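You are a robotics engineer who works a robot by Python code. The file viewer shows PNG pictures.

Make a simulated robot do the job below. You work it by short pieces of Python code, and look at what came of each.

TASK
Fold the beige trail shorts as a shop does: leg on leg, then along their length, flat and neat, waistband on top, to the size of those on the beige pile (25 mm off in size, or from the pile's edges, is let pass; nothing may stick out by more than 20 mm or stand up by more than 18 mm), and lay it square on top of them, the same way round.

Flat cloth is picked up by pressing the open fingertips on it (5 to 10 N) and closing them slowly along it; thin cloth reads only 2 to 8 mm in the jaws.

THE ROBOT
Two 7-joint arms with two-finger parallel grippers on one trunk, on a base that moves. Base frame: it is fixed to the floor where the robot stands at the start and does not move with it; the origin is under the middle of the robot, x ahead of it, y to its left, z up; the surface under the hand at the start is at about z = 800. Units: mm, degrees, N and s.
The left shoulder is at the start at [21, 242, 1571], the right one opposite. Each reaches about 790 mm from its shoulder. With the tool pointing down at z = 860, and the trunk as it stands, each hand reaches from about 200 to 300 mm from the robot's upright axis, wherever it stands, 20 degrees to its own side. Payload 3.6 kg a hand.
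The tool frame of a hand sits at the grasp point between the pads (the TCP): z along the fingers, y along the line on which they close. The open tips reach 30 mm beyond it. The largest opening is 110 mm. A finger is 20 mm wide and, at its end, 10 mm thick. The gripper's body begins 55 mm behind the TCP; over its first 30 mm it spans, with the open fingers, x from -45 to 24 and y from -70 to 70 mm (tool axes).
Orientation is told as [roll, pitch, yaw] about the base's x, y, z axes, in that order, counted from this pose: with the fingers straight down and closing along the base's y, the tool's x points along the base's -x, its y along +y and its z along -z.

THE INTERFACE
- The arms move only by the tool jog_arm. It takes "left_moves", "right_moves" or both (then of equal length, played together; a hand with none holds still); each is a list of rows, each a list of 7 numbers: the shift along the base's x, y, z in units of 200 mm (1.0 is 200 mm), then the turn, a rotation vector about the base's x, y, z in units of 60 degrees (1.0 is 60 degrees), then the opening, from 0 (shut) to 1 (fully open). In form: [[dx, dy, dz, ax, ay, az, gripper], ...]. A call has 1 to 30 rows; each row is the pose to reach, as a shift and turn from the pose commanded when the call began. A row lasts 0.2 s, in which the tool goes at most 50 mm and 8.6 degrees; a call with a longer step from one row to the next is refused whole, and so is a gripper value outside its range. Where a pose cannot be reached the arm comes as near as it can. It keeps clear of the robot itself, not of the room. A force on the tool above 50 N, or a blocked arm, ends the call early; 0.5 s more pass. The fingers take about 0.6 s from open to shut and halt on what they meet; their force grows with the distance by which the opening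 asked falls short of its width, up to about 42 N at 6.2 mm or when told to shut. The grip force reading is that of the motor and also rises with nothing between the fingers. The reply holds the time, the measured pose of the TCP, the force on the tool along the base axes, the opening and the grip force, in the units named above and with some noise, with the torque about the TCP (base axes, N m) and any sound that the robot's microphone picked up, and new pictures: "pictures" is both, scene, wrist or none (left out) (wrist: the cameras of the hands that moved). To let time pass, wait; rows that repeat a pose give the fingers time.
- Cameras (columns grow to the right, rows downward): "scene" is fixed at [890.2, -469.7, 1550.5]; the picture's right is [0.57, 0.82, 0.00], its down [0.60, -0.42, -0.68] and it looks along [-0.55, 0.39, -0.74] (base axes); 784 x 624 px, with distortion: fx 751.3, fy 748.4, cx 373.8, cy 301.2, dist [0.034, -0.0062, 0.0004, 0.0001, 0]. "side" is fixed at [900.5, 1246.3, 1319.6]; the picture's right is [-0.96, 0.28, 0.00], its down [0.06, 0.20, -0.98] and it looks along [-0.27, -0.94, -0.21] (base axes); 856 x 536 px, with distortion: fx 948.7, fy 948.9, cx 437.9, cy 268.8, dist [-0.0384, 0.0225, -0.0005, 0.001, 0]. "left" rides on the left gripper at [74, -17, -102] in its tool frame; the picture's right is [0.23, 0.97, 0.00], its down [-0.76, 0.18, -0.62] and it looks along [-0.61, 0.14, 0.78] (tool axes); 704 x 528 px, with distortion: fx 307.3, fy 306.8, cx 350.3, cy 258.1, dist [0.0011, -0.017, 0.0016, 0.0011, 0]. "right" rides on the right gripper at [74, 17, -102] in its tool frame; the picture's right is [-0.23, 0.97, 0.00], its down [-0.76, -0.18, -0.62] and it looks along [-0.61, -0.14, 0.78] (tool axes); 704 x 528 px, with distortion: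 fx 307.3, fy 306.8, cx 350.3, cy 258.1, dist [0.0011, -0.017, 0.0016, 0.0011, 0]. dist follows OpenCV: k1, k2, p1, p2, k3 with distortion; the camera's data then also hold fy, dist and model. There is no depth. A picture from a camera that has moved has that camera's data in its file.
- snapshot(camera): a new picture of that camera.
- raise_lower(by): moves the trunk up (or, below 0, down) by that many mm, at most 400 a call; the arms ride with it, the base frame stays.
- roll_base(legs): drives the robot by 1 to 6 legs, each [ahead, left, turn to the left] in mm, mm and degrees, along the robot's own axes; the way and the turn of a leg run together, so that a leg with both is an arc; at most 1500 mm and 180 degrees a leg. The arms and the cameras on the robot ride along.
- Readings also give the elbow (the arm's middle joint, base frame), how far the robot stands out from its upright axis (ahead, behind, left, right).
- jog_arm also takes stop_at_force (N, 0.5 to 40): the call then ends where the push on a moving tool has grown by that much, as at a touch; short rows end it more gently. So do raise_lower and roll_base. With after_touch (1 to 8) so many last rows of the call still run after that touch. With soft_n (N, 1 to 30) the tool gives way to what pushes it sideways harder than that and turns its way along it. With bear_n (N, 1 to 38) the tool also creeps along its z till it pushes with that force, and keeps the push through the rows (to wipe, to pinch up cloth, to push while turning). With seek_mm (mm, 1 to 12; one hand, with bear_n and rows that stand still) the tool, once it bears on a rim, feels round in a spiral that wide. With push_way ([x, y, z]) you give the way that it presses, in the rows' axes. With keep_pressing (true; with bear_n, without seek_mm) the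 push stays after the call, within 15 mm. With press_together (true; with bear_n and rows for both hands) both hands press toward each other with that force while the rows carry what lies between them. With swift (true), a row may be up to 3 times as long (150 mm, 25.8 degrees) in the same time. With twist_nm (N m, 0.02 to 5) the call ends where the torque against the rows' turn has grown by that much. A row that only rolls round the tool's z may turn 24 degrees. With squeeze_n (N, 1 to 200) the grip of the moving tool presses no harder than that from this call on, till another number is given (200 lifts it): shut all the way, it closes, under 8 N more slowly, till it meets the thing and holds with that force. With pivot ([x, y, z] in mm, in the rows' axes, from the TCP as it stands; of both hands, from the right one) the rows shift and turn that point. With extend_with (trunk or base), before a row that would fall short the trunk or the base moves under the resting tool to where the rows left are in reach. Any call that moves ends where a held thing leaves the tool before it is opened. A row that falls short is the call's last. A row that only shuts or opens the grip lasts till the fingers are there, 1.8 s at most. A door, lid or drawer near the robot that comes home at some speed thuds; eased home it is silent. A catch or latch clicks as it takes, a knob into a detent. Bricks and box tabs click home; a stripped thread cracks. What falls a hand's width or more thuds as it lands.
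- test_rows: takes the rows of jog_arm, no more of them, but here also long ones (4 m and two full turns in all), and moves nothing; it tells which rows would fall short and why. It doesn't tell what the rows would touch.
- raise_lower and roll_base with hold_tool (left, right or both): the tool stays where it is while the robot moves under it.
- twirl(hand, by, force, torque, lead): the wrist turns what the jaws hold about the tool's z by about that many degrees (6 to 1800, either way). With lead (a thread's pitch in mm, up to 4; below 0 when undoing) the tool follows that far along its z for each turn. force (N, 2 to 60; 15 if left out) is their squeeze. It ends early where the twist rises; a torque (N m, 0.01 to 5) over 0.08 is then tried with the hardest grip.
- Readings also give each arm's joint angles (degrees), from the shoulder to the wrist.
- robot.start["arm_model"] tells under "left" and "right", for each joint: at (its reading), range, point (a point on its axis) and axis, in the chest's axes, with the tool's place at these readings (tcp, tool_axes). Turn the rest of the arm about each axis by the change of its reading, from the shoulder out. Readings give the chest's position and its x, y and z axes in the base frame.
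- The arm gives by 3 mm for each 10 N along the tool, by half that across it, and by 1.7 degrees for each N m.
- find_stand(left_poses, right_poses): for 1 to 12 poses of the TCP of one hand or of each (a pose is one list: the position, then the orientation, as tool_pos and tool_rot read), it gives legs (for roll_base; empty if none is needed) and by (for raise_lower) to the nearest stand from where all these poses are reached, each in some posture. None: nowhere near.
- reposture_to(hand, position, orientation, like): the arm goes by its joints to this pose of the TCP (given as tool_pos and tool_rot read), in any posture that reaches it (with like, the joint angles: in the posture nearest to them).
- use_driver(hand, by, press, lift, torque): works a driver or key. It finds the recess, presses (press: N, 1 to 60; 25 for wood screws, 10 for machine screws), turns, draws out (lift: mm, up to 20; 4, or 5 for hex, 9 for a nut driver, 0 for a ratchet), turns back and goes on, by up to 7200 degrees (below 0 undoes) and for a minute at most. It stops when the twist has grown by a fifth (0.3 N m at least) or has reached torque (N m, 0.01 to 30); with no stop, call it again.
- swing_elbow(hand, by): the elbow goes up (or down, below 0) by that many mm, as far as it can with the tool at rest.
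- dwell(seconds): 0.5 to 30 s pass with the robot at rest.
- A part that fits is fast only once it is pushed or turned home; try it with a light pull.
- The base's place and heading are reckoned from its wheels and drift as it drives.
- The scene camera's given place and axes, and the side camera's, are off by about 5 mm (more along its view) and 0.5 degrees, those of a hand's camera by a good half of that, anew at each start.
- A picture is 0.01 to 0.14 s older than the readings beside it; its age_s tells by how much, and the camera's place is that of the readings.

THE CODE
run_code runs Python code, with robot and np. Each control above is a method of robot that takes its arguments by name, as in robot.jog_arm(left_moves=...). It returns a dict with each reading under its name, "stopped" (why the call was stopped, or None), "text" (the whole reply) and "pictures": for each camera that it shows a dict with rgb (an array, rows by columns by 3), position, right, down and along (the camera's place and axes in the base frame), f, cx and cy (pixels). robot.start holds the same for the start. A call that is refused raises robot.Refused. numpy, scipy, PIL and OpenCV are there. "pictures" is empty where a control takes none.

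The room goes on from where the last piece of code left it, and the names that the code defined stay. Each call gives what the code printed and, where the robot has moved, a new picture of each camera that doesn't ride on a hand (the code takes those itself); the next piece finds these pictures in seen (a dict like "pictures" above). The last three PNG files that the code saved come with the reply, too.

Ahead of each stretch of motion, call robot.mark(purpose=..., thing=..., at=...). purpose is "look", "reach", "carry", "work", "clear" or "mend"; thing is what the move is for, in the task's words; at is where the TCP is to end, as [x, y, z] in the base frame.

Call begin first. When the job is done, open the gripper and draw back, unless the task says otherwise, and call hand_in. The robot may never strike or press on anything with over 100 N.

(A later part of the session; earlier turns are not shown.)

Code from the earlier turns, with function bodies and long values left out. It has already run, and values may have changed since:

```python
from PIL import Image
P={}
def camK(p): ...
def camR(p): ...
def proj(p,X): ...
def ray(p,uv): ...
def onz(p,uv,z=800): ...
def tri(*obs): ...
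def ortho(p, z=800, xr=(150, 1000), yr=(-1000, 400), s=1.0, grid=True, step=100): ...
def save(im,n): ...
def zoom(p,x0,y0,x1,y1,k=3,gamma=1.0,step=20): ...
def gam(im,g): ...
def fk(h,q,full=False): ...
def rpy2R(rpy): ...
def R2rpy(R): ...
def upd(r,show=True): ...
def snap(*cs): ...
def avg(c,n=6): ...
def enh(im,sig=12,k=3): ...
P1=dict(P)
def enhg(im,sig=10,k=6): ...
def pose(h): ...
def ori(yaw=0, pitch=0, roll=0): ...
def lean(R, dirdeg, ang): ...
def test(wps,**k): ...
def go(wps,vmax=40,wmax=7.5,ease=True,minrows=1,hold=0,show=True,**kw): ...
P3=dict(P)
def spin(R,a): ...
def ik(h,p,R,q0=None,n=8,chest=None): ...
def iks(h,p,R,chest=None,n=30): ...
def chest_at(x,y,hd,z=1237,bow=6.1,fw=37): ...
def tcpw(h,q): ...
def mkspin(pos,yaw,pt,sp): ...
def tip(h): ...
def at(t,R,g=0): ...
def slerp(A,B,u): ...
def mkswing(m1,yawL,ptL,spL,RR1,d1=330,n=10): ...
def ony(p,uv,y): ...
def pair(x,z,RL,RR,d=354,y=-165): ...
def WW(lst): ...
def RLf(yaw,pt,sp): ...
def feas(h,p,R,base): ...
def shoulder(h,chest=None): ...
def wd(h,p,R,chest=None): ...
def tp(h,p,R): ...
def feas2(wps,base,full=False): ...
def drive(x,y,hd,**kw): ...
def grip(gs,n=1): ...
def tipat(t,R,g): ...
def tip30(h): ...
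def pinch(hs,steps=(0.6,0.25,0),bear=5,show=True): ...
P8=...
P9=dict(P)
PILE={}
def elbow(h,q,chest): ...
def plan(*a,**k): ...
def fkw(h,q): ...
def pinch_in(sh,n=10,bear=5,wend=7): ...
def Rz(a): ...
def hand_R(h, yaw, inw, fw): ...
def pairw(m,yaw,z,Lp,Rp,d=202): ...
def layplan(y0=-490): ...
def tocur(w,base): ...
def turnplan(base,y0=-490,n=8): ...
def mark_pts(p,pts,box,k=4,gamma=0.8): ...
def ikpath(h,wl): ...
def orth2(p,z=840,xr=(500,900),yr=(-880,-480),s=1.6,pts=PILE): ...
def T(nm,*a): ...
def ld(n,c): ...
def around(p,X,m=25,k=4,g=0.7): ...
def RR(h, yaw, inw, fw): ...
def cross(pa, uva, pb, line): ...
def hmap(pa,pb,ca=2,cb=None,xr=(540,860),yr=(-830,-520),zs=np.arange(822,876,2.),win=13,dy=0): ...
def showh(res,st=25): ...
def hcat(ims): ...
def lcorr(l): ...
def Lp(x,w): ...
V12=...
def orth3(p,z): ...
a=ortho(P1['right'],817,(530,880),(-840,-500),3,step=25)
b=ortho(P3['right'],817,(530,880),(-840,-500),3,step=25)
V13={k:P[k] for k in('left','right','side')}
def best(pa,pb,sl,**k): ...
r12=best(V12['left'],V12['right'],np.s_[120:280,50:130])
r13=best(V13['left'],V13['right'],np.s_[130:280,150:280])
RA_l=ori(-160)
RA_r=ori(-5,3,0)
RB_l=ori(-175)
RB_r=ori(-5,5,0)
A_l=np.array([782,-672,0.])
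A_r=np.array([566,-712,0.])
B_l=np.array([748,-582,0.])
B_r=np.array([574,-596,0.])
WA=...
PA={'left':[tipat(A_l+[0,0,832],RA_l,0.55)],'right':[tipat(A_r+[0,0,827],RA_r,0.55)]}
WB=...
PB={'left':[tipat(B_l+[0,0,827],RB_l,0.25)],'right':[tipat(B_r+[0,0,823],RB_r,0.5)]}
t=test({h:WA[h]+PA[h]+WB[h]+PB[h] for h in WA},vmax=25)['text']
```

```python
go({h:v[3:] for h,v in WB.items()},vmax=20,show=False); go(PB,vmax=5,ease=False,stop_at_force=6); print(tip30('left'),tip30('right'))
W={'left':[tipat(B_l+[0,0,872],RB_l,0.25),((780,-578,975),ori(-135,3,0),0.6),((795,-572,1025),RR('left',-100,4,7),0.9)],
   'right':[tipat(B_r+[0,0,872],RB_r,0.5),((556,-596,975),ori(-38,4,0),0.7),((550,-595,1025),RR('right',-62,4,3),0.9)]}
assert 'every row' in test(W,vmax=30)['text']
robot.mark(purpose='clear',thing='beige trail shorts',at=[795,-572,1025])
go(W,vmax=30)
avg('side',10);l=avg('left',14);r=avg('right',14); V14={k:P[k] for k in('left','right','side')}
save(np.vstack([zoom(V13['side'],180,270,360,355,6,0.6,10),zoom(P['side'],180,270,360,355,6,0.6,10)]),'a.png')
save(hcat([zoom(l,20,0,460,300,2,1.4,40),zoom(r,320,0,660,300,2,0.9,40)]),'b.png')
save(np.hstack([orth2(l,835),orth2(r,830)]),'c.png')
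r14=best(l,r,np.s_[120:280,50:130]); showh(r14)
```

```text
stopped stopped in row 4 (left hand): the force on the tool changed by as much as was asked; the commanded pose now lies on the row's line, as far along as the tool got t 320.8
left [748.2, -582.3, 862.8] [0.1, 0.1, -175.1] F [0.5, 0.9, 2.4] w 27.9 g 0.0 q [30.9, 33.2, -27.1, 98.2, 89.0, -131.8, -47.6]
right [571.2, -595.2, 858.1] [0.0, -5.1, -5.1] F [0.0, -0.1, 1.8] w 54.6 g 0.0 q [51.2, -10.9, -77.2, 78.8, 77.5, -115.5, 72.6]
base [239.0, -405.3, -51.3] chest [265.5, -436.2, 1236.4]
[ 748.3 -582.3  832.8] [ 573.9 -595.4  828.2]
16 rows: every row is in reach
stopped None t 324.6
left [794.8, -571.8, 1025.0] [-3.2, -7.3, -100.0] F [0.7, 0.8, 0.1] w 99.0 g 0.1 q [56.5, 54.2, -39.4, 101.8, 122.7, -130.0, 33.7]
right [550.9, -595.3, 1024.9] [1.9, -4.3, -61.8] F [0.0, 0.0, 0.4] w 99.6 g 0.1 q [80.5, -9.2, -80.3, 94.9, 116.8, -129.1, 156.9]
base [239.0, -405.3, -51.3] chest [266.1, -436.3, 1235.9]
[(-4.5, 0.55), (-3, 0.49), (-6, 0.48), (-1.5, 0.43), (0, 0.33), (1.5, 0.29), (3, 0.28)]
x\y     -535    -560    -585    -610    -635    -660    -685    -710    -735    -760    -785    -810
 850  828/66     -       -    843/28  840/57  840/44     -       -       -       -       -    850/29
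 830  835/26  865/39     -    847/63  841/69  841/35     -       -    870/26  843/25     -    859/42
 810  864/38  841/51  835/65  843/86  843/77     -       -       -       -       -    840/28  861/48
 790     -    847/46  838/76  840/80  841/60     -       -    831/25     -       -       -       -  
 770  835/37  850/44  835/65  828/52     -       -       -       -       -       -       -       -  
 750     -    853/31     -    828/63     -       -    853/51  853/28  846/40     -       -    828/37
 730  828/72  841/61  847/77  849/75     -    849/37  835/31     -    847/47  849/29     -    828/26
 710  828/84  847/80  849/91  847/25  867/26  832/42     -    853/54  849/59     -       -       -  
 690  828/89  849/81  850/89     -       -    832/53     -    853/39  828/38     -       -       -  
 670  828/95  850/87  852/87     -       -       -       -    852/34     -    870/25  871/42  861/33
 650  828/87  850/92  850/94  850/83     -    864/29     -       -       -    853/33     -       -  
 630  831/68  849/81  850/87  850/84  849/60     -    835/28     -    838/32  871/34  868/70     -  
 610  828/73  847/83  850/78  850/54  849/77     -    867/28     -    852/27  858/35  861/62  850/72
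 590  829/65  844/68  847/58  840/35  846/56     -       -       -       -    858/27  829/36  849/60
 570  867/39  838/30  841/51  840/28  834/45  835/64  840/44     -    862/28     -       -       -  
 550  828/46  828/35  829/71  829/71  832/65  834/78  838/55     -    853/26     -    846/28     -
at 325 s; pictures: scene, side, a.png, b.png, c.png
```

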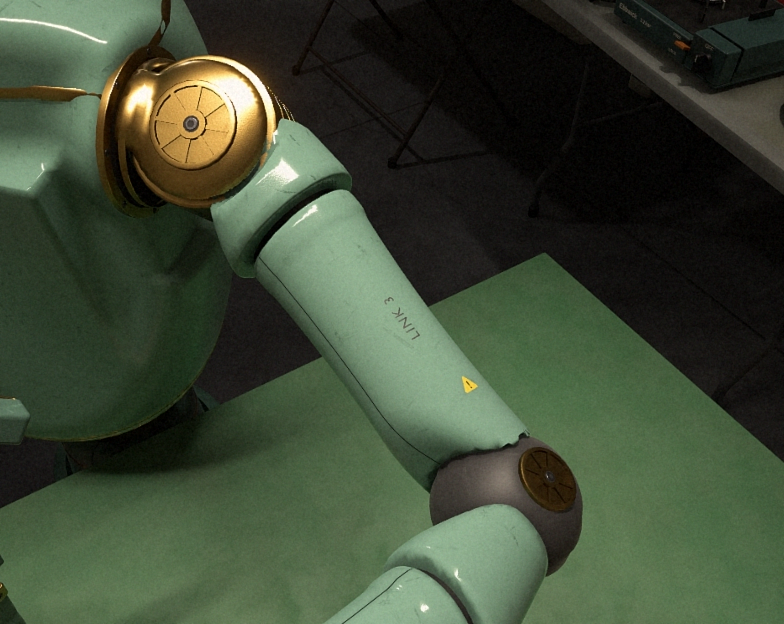

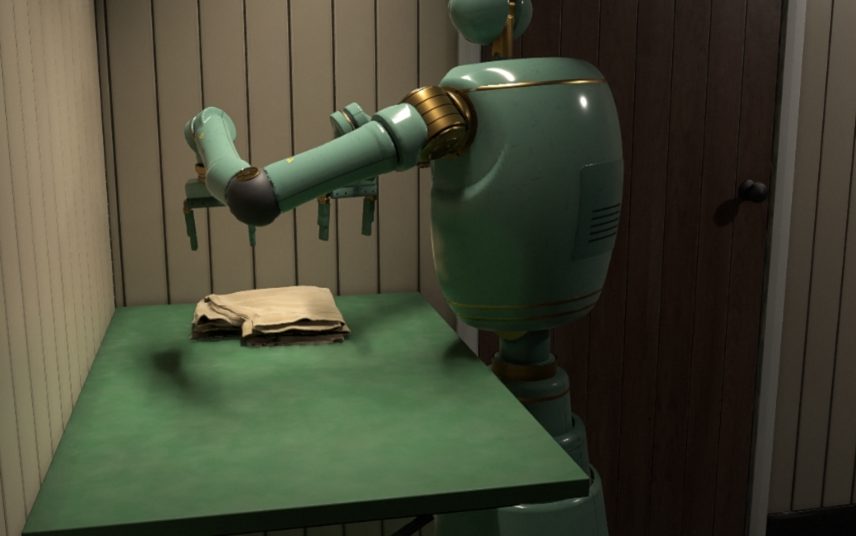

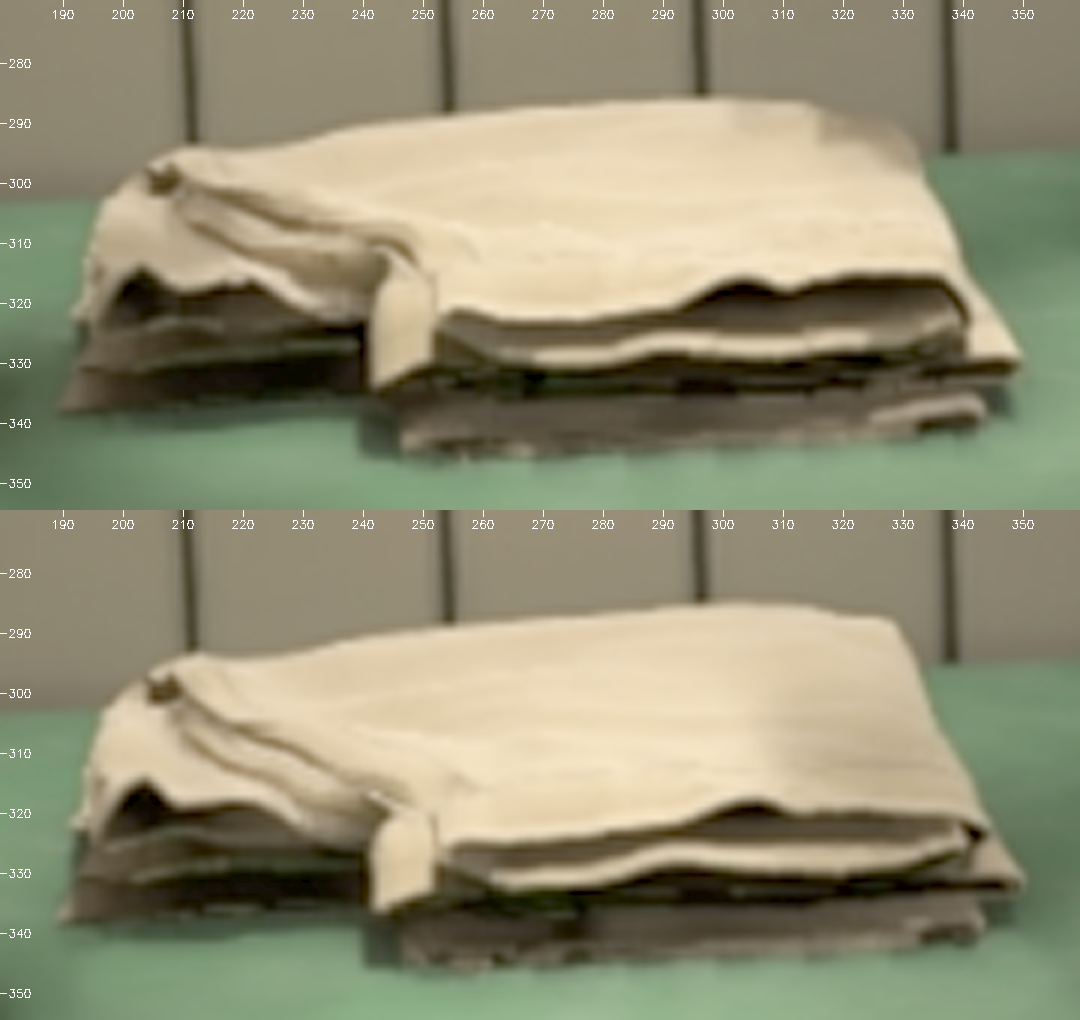

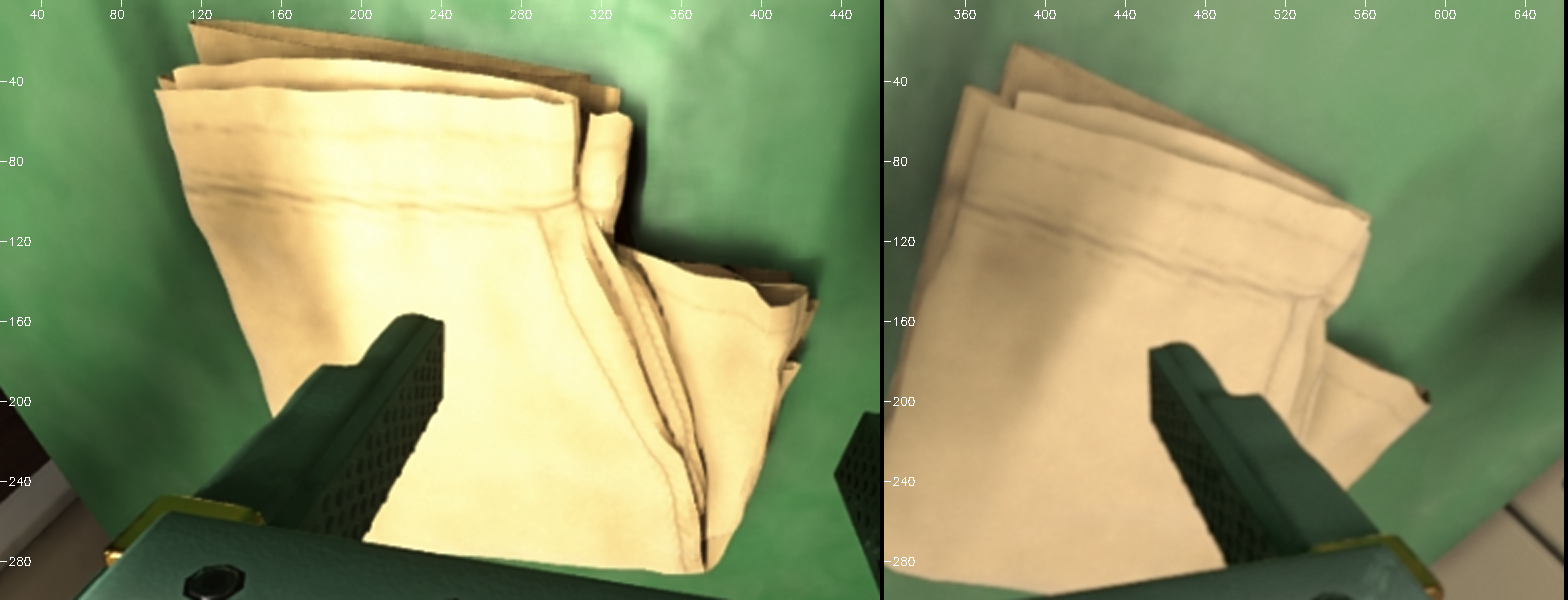

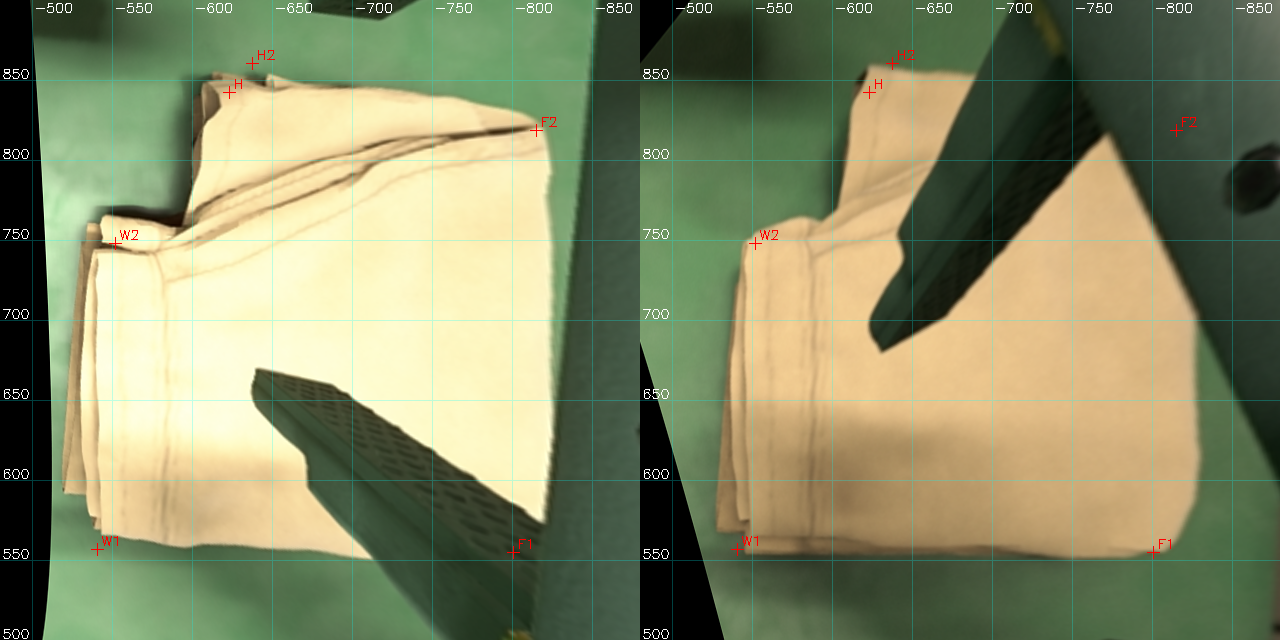

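```python
import inspect
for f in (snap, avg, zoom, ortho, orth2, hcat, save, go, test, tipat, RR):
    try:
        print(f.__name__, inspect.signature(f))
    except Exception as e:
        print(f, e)
print(PILE)
print({k:(type(v)) for k,v in V14.items()})
```

```text
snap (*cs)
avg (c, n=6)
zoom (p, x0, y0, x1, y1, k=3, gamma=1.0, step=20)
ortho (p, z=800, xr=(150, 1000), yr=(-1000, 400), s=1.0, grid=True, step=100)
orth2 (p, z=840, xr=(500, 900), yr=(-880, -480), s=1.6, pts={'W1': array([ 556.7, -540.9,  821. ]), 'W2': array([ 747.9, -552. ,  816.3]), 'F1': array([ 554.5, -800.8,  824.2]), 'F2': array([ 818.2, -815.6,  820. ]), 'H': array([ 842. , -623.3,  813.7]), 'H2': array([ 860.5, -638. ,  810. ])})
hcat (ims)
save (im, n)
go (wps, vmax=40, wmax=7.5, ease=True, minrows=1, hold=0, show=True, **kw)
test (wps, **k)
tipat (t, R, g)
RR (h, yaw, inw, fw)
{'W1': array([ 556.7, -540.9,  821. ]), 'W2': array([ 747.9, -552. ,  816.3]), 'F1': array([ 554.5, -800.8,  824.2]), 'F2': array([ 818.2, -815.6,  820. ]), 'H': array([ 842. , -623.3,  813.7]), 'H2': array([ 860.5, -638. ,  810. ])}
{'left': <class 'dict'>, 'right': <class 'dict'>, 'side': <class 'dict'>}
at 325 s; pictures: none, as the robot has not moved
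```

```python
V15={c:avg(c,6) for c in ('left','right','side','scene')}
save(zoom(V15['side'],180,270,360,355,6,0.6,10),'a_side')
save(hcat([orth2(V15['left'],z=845),orth2(V15['right'],z=845)]),'b_orth')
from PIL import Image
save(hcat([Image.fromarray(np.asarray(V15['left']['rgb']).astype(np.uint8)),Image.fromarray(np.asarray(V15['right']['rgb']).astype(np.uint8))]),'c_raw')
```

```text
Traceback (most recent call last):
  File "code141", line 3, in <module>
    save(zoom(V15['side'],180,270,360,355,6,0.6,10),'a_side')
    ~~~~^^^^^^^^^^^^^^^^^^^^^^^^^^^^^^^^^^^^^^^^^^^^^^^^^^^^^
  File "code2", line 47, in save
    def save(im,n): Image.fromarray(np.ascontiguousarray(im)).save(n)
                    ~~~~~~~~~~~~~~~~~~~~~~~~~~~~~~~~~~~~~~~~~~~~~~^^^
ValueError: unknown file extension:
at 325 s; pictures: none, as the robot has not moved
```

```python
save(zoom(V15['side'],180,270,360,355,6,0.6,10),'a_side.png')
save(hcat([orth2(V15['left'],z=845),orth2(V15['right'],z=845)]),'b_orth.png')
save(hcat([np.asarray(V15['left']['rgb']).astype(np.uint8),np.asarray(V15['right']['rgb']).astype(np.uint8)]),'c_raw.png')
```

```text
at 325 s; pictures: a_side.png, b_orth.png, c_raw.png
```

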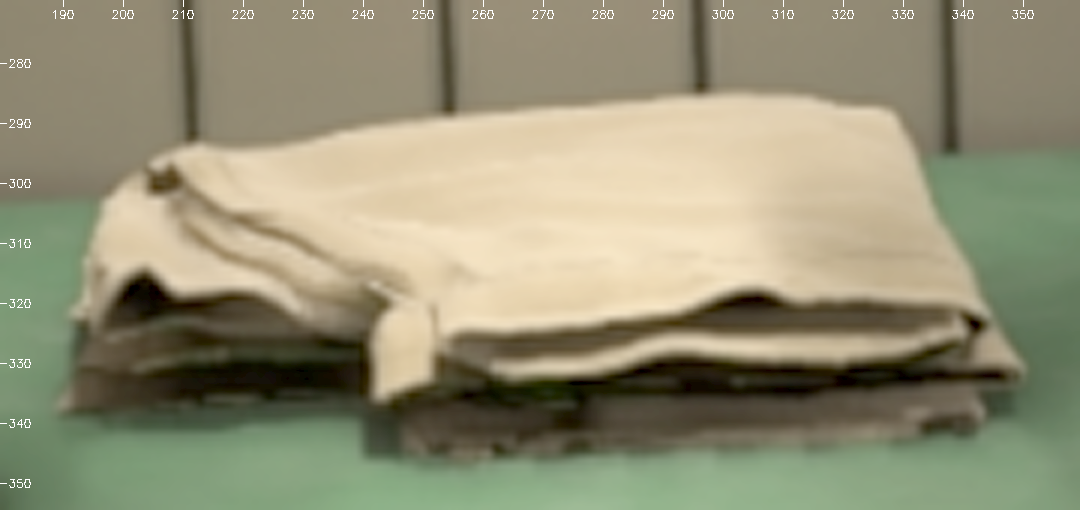

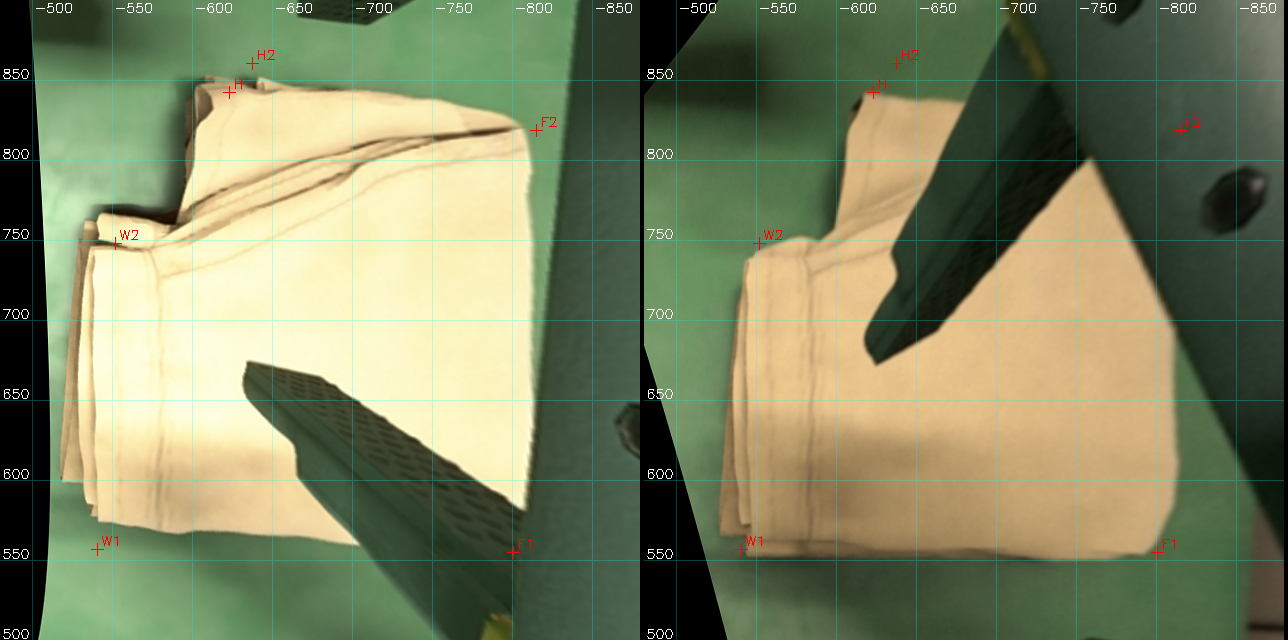

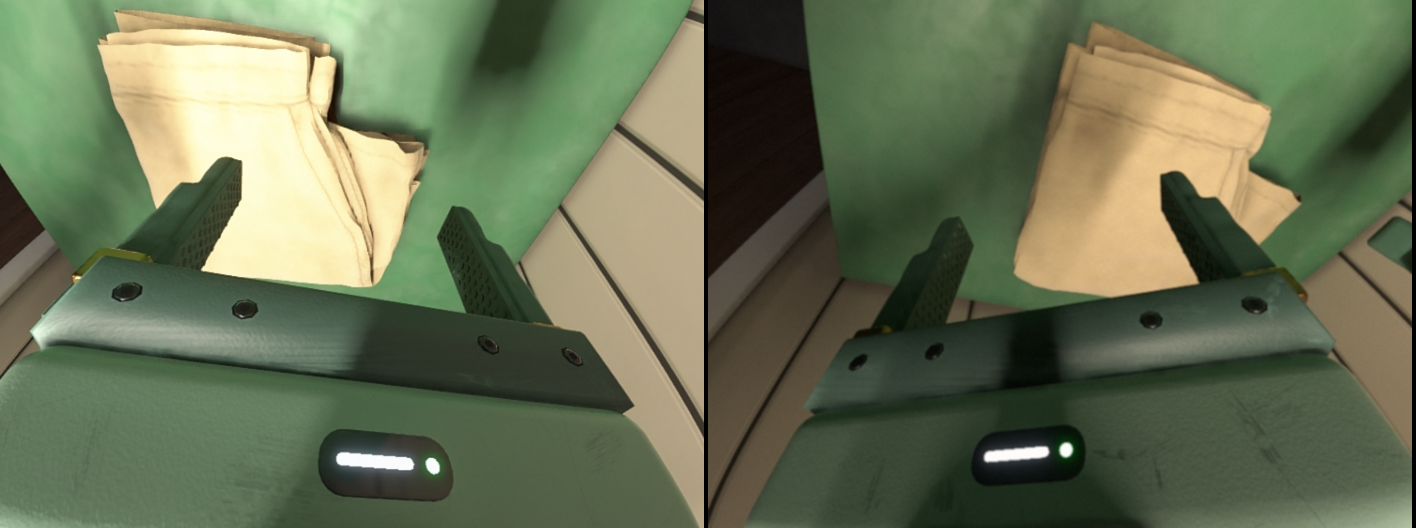

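```python
for c in ('left','right','side'):
    print(c, np.round(V15[c]['position'],1), np.round(V15[c]['along'],2))
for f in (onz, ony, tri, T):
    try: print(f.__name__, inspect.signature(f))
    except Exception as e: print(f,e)
save(zoom(V15['left'],80,0,360,130,4,0.8,20),'a.png')
save(zoom(V15['right'],320,0,600,170,4,0.8,20),'b.png')
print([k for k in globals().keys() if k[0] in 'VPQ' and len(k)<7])
```

```text
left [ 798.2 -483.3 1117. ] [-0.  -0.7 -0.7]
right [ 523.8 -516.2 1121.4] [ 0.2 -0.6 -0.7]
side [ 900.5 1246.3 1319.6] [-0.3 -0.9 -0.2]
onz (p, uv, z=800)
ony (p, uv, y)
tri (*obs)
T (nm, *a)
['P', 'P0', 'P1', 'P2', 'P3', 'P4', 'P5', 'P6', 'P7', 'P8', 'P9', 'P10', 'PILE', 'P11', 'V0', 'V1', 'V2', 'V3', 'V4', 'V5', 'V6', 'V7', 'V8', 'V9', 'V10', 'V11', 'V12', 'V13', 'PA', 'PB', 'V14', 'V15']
at 325 s; pictures: a.png, b.png
```

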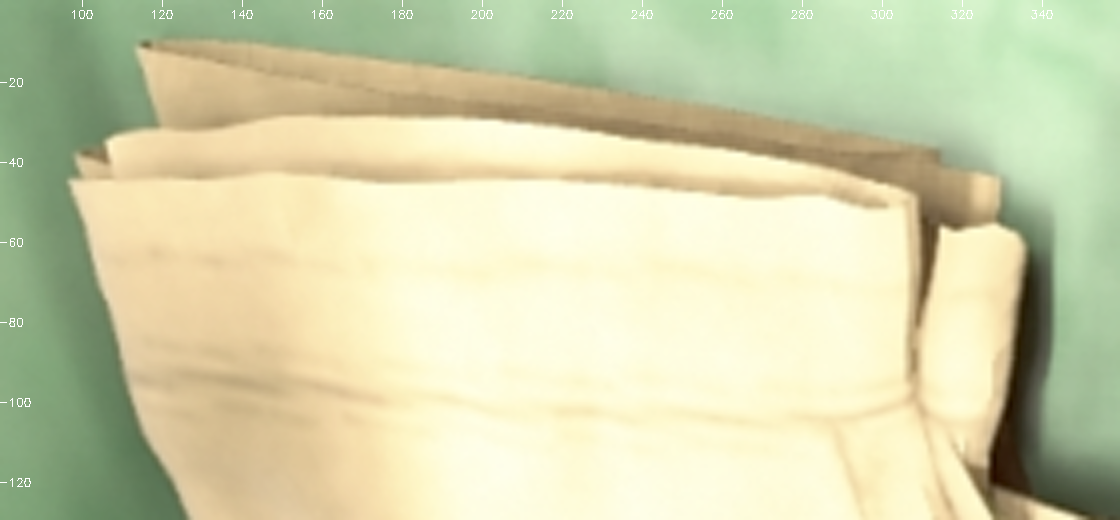

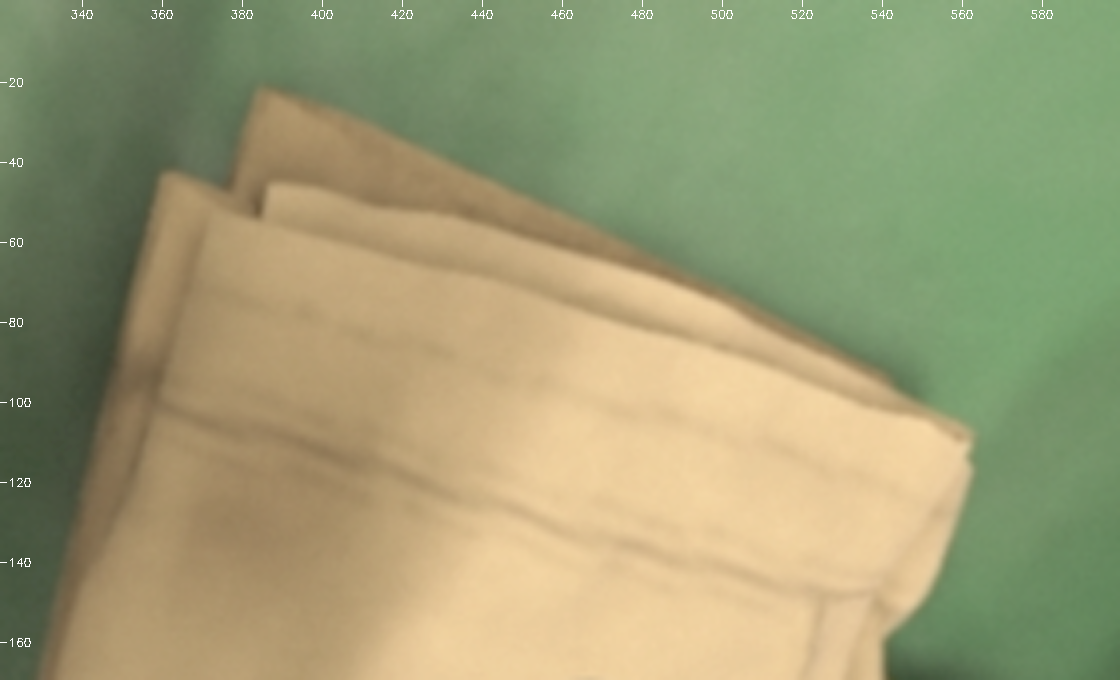

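```python
L,R_=V15['left'],V15['right']
for nm,a,b in [('lowest dark corner',(114,11),(385,21)),('inner fold corner',(106,34),(386,45)),('top corner',(97,45),(372,52)),('2nd corner',(98,38),(360,43)),('top W2',(307,49),(562,108))]:
    print(nm, tri((L,a),(R_,b)))
for u,v in [(150,29),(180,28),(220,31),(260,37),(300,46)]:
    print('inner ply', [np.round(onz(L,(u,v),z),0) for z in (830,838)])
for u,v in [(150,43),(180,45),(220,44),(260,48),(300,51)]:
    print('top ply', [np.round(onz(L,(u,v),z),0) for z in (843,850)])
for u,v in [(140,10),(180,14),(220,20),(260,27),(300,35)]:
    print('dark ply', [np.round(onz(L,(u,v),z),0) for z in (803,810)])
```

```text
lowest dark corner (array([ 571.9, -525.8,  806.6]), [array([1.4, 3.5]), array([ 0.7, -3.8])])
inner fold corner (array([ 574.2, -539.1,  829.7]), [array([1.5, 3.8]), array([ 0.8, -4.1])])
top corner (array([ 564.5, -546.4,  832.9]), [array([1.3, 3.3]), array([ 0.6, -3.7])])
2nd corner (array([ 555.2, -544.5,  817.1]), [array([1.4, 3.5]), array([ 0.6, -3.9])])
top W2 (array([ 743.3, -541.5,  835.6]), [array([0.4, 4.1]), array([ 1.4, -3.3])])
inner ply [array([[ 615., -532.,  830.]]), array([[ 620., -531.,  838.]])]
inner ply [array([[ 640., -531.,  830.]]), array([[ 645., -529.,  838.]])]
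inner ply [array([[ 673., -531.,  830.]]), array([[ 677., -530.,  838.]])]
inner ply [array([[ 705., -534.,  830.]]), array([[ 707., -532.,  838.]])]
inner ply [array([[ 737., -538.,  830.]]), array([[ 738., -537.,  838.]])]
top ply [array([[ 619., -539.,  843.]]), array([[ 624., -538.,  850.]])]
top ply [array([[ 644., -540.,  843.]]), array([[ 648., -538.,  850.]])]
top ply [array([[ 677., -538.,  843.]]), array([[ 680., -536.,  850.]])]
top ply [array([[ 708., -539.,  843.]]), array([[ 710., -537.,  850.]])]
top ply [array([[ 739., -539.,  843.]]), array([[ 741., -538.,  850.]])]
dark ply [array([[ 594., -523.,  803.]]), array([[ 598., -522.,  810.]])]
dark ply [array([[ 629., -525.,  803.]]), array([[ 633., -524.,  810.]])]
dark ply [array([[ 663., -528.,  803.]]), array([[ 666., -527.,  810.]])]
dark ply [array([[ 697., -531.,  803.]]), array([[ 699., -530.,  810.]])]
dark ply [array([[ 731., -535.,  803.]]), array([[ 733., -534.,  810.]])]
at 325 s; pictures: none, as the robot has not moved
```

```python
for nm in ['P0','P1','P2','P3','P4','P5','P6','P7','P8','P9','P10','P11','V0','V1','V2','V3','V4','V5','V6','V7','V8','V9','V10','V11','V12','V13','PA','PB','V14']:
    d=globals()[nm]
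    try:
        print(nm,{c:np.round(d[c]['position']).tolist() for c in d if c in('left','right')}, [c for c in d if c not in('left','right')])
    except Exception as e: print(nm,type(d),e)
s0=robot.start['pictures']['side']
save(np.vstack([zoom(s0,180,270,360,355,6,0.6,10),zoom(V15['side'],180,270,360,355,6,0.6,10)]),'a.png')
```

```text
P0 {'left': [274.0, 11.0, 1251.0], 'right': [285.0, -293.0, 1197.0]} ['scene', 'side']
P1 {'left': [452.0, -147.0, 1251.0], 'right': [463.0, -451.0, 1197.0]} ['scene', 'side']
P2 {'left': [718.0, -73.0, 1381.0], 'right': [351.0, -482.0, 1382.0]} ['scene', 'side']
P3 {'left': [718.0, -73.0, 1048.0], 'right': [351.0, -482.0, 1047.0]} ['scene', 'side']
P4 {'left': [589.0, -2.0, 1441.0], 'right': [351.0, -482.0, 1046.0]} ['scene', 'side']
P5 {'left': [524.0, 83.0, 926.0], 'right': [403.0, -414.0, 942.0]} ['scene', 'side']
P6 {'left': [915.0, 48.0, 1177.0], 'right': [403.0, -414.0, 942.0]} ['scene', 'side']
P7 {'left': [885.0, -152.0, 1161.0], 'right': [403.0, -414.0, 942.0]} ['scene', 'side']
P8 {'left': [887.0, -445.0, 1007.0], 'right': [512.0, -376.0, 987.0]} ['scene', 'side']
P9 {'left': [899.0, -336.0, 1136.0], 'right': [516.0, -320.0, 1033.0]} ['scene', 'side']
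P10 {'left': [855.0, 120.0, 1123.0], 'right': [564.0, -171.0, 1061.0]} ['scene', 'side']
P11 {'left': [612.0, 52.0, 1017.0], 'right': [606.0, -159.0, 1017.0]} ['scene', 'side']
V0 {'left': [815.0, -639.0, 1010.0], 'right': [531.0, -660.0, 1039.0]} ['side']
V1 {'left': [801.0, -470.0, 1081.0], 'right': [526.0, -490.0, 1087.0]} ['side']
V2 {'left': [741.0, -420.0, 950.0], 'right': [576.0, -414.0, 947.0]} ['side']
V3 {'left': [789.0, -494.0, 1105.0], 'right': [522.0, -514.0, 1113.0]} ['side']
V4 {'left': [818.0, -646.0, 1017.0]} []
V5 {'left': [832.0, -649.0, 1051.0], 'right': [523.0, -514.0, 1112.0]} ['side']
V6 {'right': [592.0, -458.0, 996.0]} ['side']
V7 {'left': [832.0, -649.0, 1051.0], 'right': [519.0, -504.0, 1105.0]} ['side']
V8 {'right': [474.0, -722.0, 1034.0]} []
V9 {'left': [867.0, -648.0, 1085.0], 'right': [474.0, -725.0, 1034.0]} ['side']
V10 {'left': [892.0, -550.0, 956.0]} ['side']
V11 {'left': [790.0, -488.0, 1078.0], 'right': [532.0, -509.0, 1091.0]} ['side']
V12 {'left': [794.0, -484.0, 1117.0], 'right': [528.0, -515.0, 1122.0]} ['side']
V13 {'left': [794.0, -594.0, 1094.0], 'right': [473.0, -724.0, 1033.0]} ['side']
PA <class 'dict'> list indices must be integers or slices, not str
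PB <class 'dict'> list indices must be integers or slices, not str
V14 {'left': [798.0, -483.0, 1117.0], 'right': [524.0, -516.0, 1121.0]} ['side']
at 325 s; pictures: a.png
```

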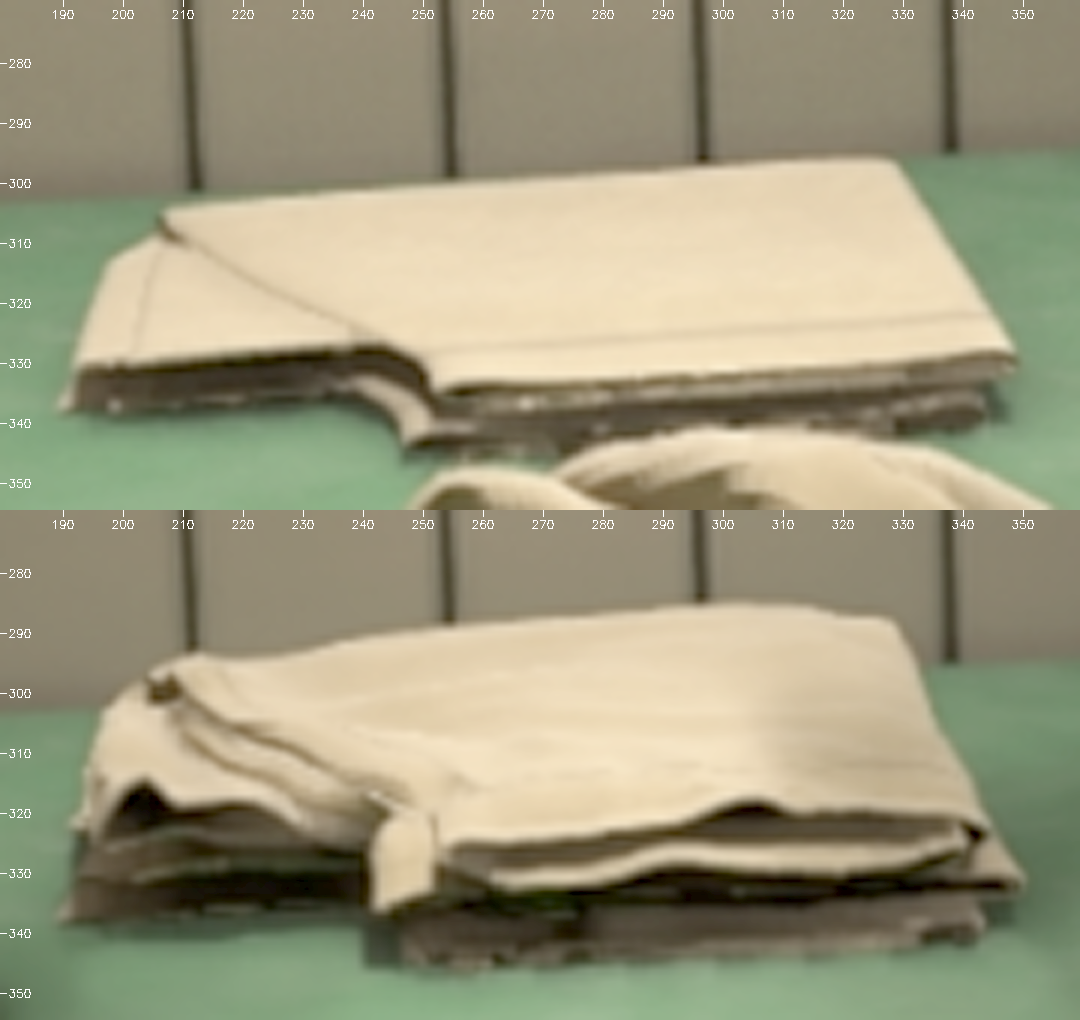

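```python
def proj(p,X):
    X=np.asarray(X,float)-np.asarray(p['position'])
    z=X@np.asarray(p['along']); return np.array([p['cx']+p['f']*(X@np.asarray(p['right']))/z, p['cy']+p['f']*(X@np.asarray(p['down']))/z]), z
for nm in ['P0','P1','P2','P3','P4','P5','P6','P7','P8','P9','P10','P11']:
    d=globals()[nm]
    for c in ('left','right'):
        print(nm,c,[ (np.round(proj(d[c],PILE[k])[0]).tolist(), round(proj(d[c],PILE[k])[1])) for k in ('W1','W2','F2')])
print(ony(s0,(327,296),-795), ony(s0,(300,297.5),-798), ony(s0,(250,301),-805), ony(s0,(210,304),-810))
print(ony(s0,(348,329),-541), ony(s0,(253,335),-552), ony(s0,(343,336),-526), ony(s0,(343,340),-526), ony(s0,(248,343),-538))
s=V15['side']
print(ony(s,(327,288),-795), ony(s,(300,285.3),-795), ony(s,(250,289.3),-800), ony(s,(212,293.5),-800))
```

```text
P0 left [([-80.0, 145.0], 429), ([-17.0, 248.0], 548), ([-167.0, 252.0], 551)]
P0 right [([241.0, 268.0], 496), ([279.0, 338.0], 617), ([181.0, 374.0], 696)]
P1 left [([-13.0, 21.0], 342), ([43.0, 175.0], 461), ([-136.0, 180.0], 464)]
P1 right [([297.0, 133.0], 364), ([331.0, 256.0], 485), ([202.0, 312.0], 564)]
P2 left [([100.0, 148.0], 558), ([193.0, 218.0], 655), ([163.0, 295.0], 795)]
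P2 right [([275.0, -128.0], 370), ([314.0, 28.0], 553), ([206.0, 97.0], 656)]
P3 left [([-120.0, 268.0], 298), ([88.0, 355.0], 394), ([70.0, 434.0], 533)]
P3 right [([296.0, 90.0], 270), ([335.0, 191.0], 453), ([204.0, 242.0], 557)]
P4 left [([-296.0, -2084.0], 103), ([249.0, -826.0], 230), ([227.0, -372.0], 453)]
P4 right [([296.0, 91.0], 270), ([335.0, 192.0], 453), ([203.0, 243.0], 556)]
P5 left [([820.0, 115.0], 336), ([1109.0, -155.0], 229), ([1170.0, -131.0], 305)]
P5 right [([-588.0, -673.0], 53), ([-733.0, -223.0], 98), ([3457.0, 2507.0], -47)]
P6 left [([617.0, 418.0], 546), ([688.0, 330.0], 478), ([856.0, 320.0], 486)]
P6 right [([-588.0, -673.0], 53), ([-733.0, -223.0], 98), ([3457.0, 2507.0], -47)]
P7 left [([532.0, 429.0], 475), ([593.0, 322.0], 423), ([779.0, 309.0], 435)]
P7 right [([-588.0, -673.0], 53), ([-733.0, -223.0], 98), ([3457.0, 2507.0], -47)]
P8 left [([342.0, 557.0], 281), ([415.0, 382.0], 236), ([734.0, 361.0], 258)]
P8 right [([940.0, -430.0], 77), ([-555.0, 2949.0], -37), ([-502.0, 1312.0], -124)]
P9 left [([446.0, 424.0], 432), ([494.0, 303.0], 372), ([719.0, 278.0], 371)]
P9 right [([982.0, -454.0], 95), ([-2204.0, 6802.0], -17), ([-628.0, 1539.0], -116)]
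P10 left [([1156.0, 209.0], 279), ([1438.0, -75.0], 195), ([2880.0, -643.0], 112)]
P10 right [([1890.0, -1224.0], 63), ([-1408.0, 3743.0], -38), ([-380.0, 1329.0], -169)]
P11 left [([-3540.0, -1471.0], 45), ([-811.0, 49.0], 164), ([-1256.0, 87.0], 171)]
P11 right [([-277.0, 124.0], 187), ([9.0, 320.0], 307), ([-104.0, 393.0], 390)]
[[ 565.6 -795.   822. ]] [[ 625.4 -798.   821.9]] [[ 734.4 -805.   819.7]] [[ 820.1 -810.   817.6]]
[[ 567.1 -541.   814.1]] [[ 752.  -552.   813.3]] [[ 580.1 -526.   804.9]] [[ 580.3 -526.   796.8]] [[ 763.3 -538.   802.1]]
[[ 565.1 -795.   840.3]] [[ 625.  -795.   850.3]] [[ 733.7 -800.   847.1]] [[ 815.2 -800.   843.1]]
at 325 s; pictures: none, as the robot has not moved
```

```python
save(zoom(P3['right'],160,60,400,270,5,0.7,20),'a.png')
save(zoom(P9['left'],420,220,704,480,4,0.7,20),'b.png')
save(zoom(P8['left'],330,250,704,528,3,0.7,20),'c.png')
```

```text
at 325 s; pictures: a.png, b.png, c.png
```

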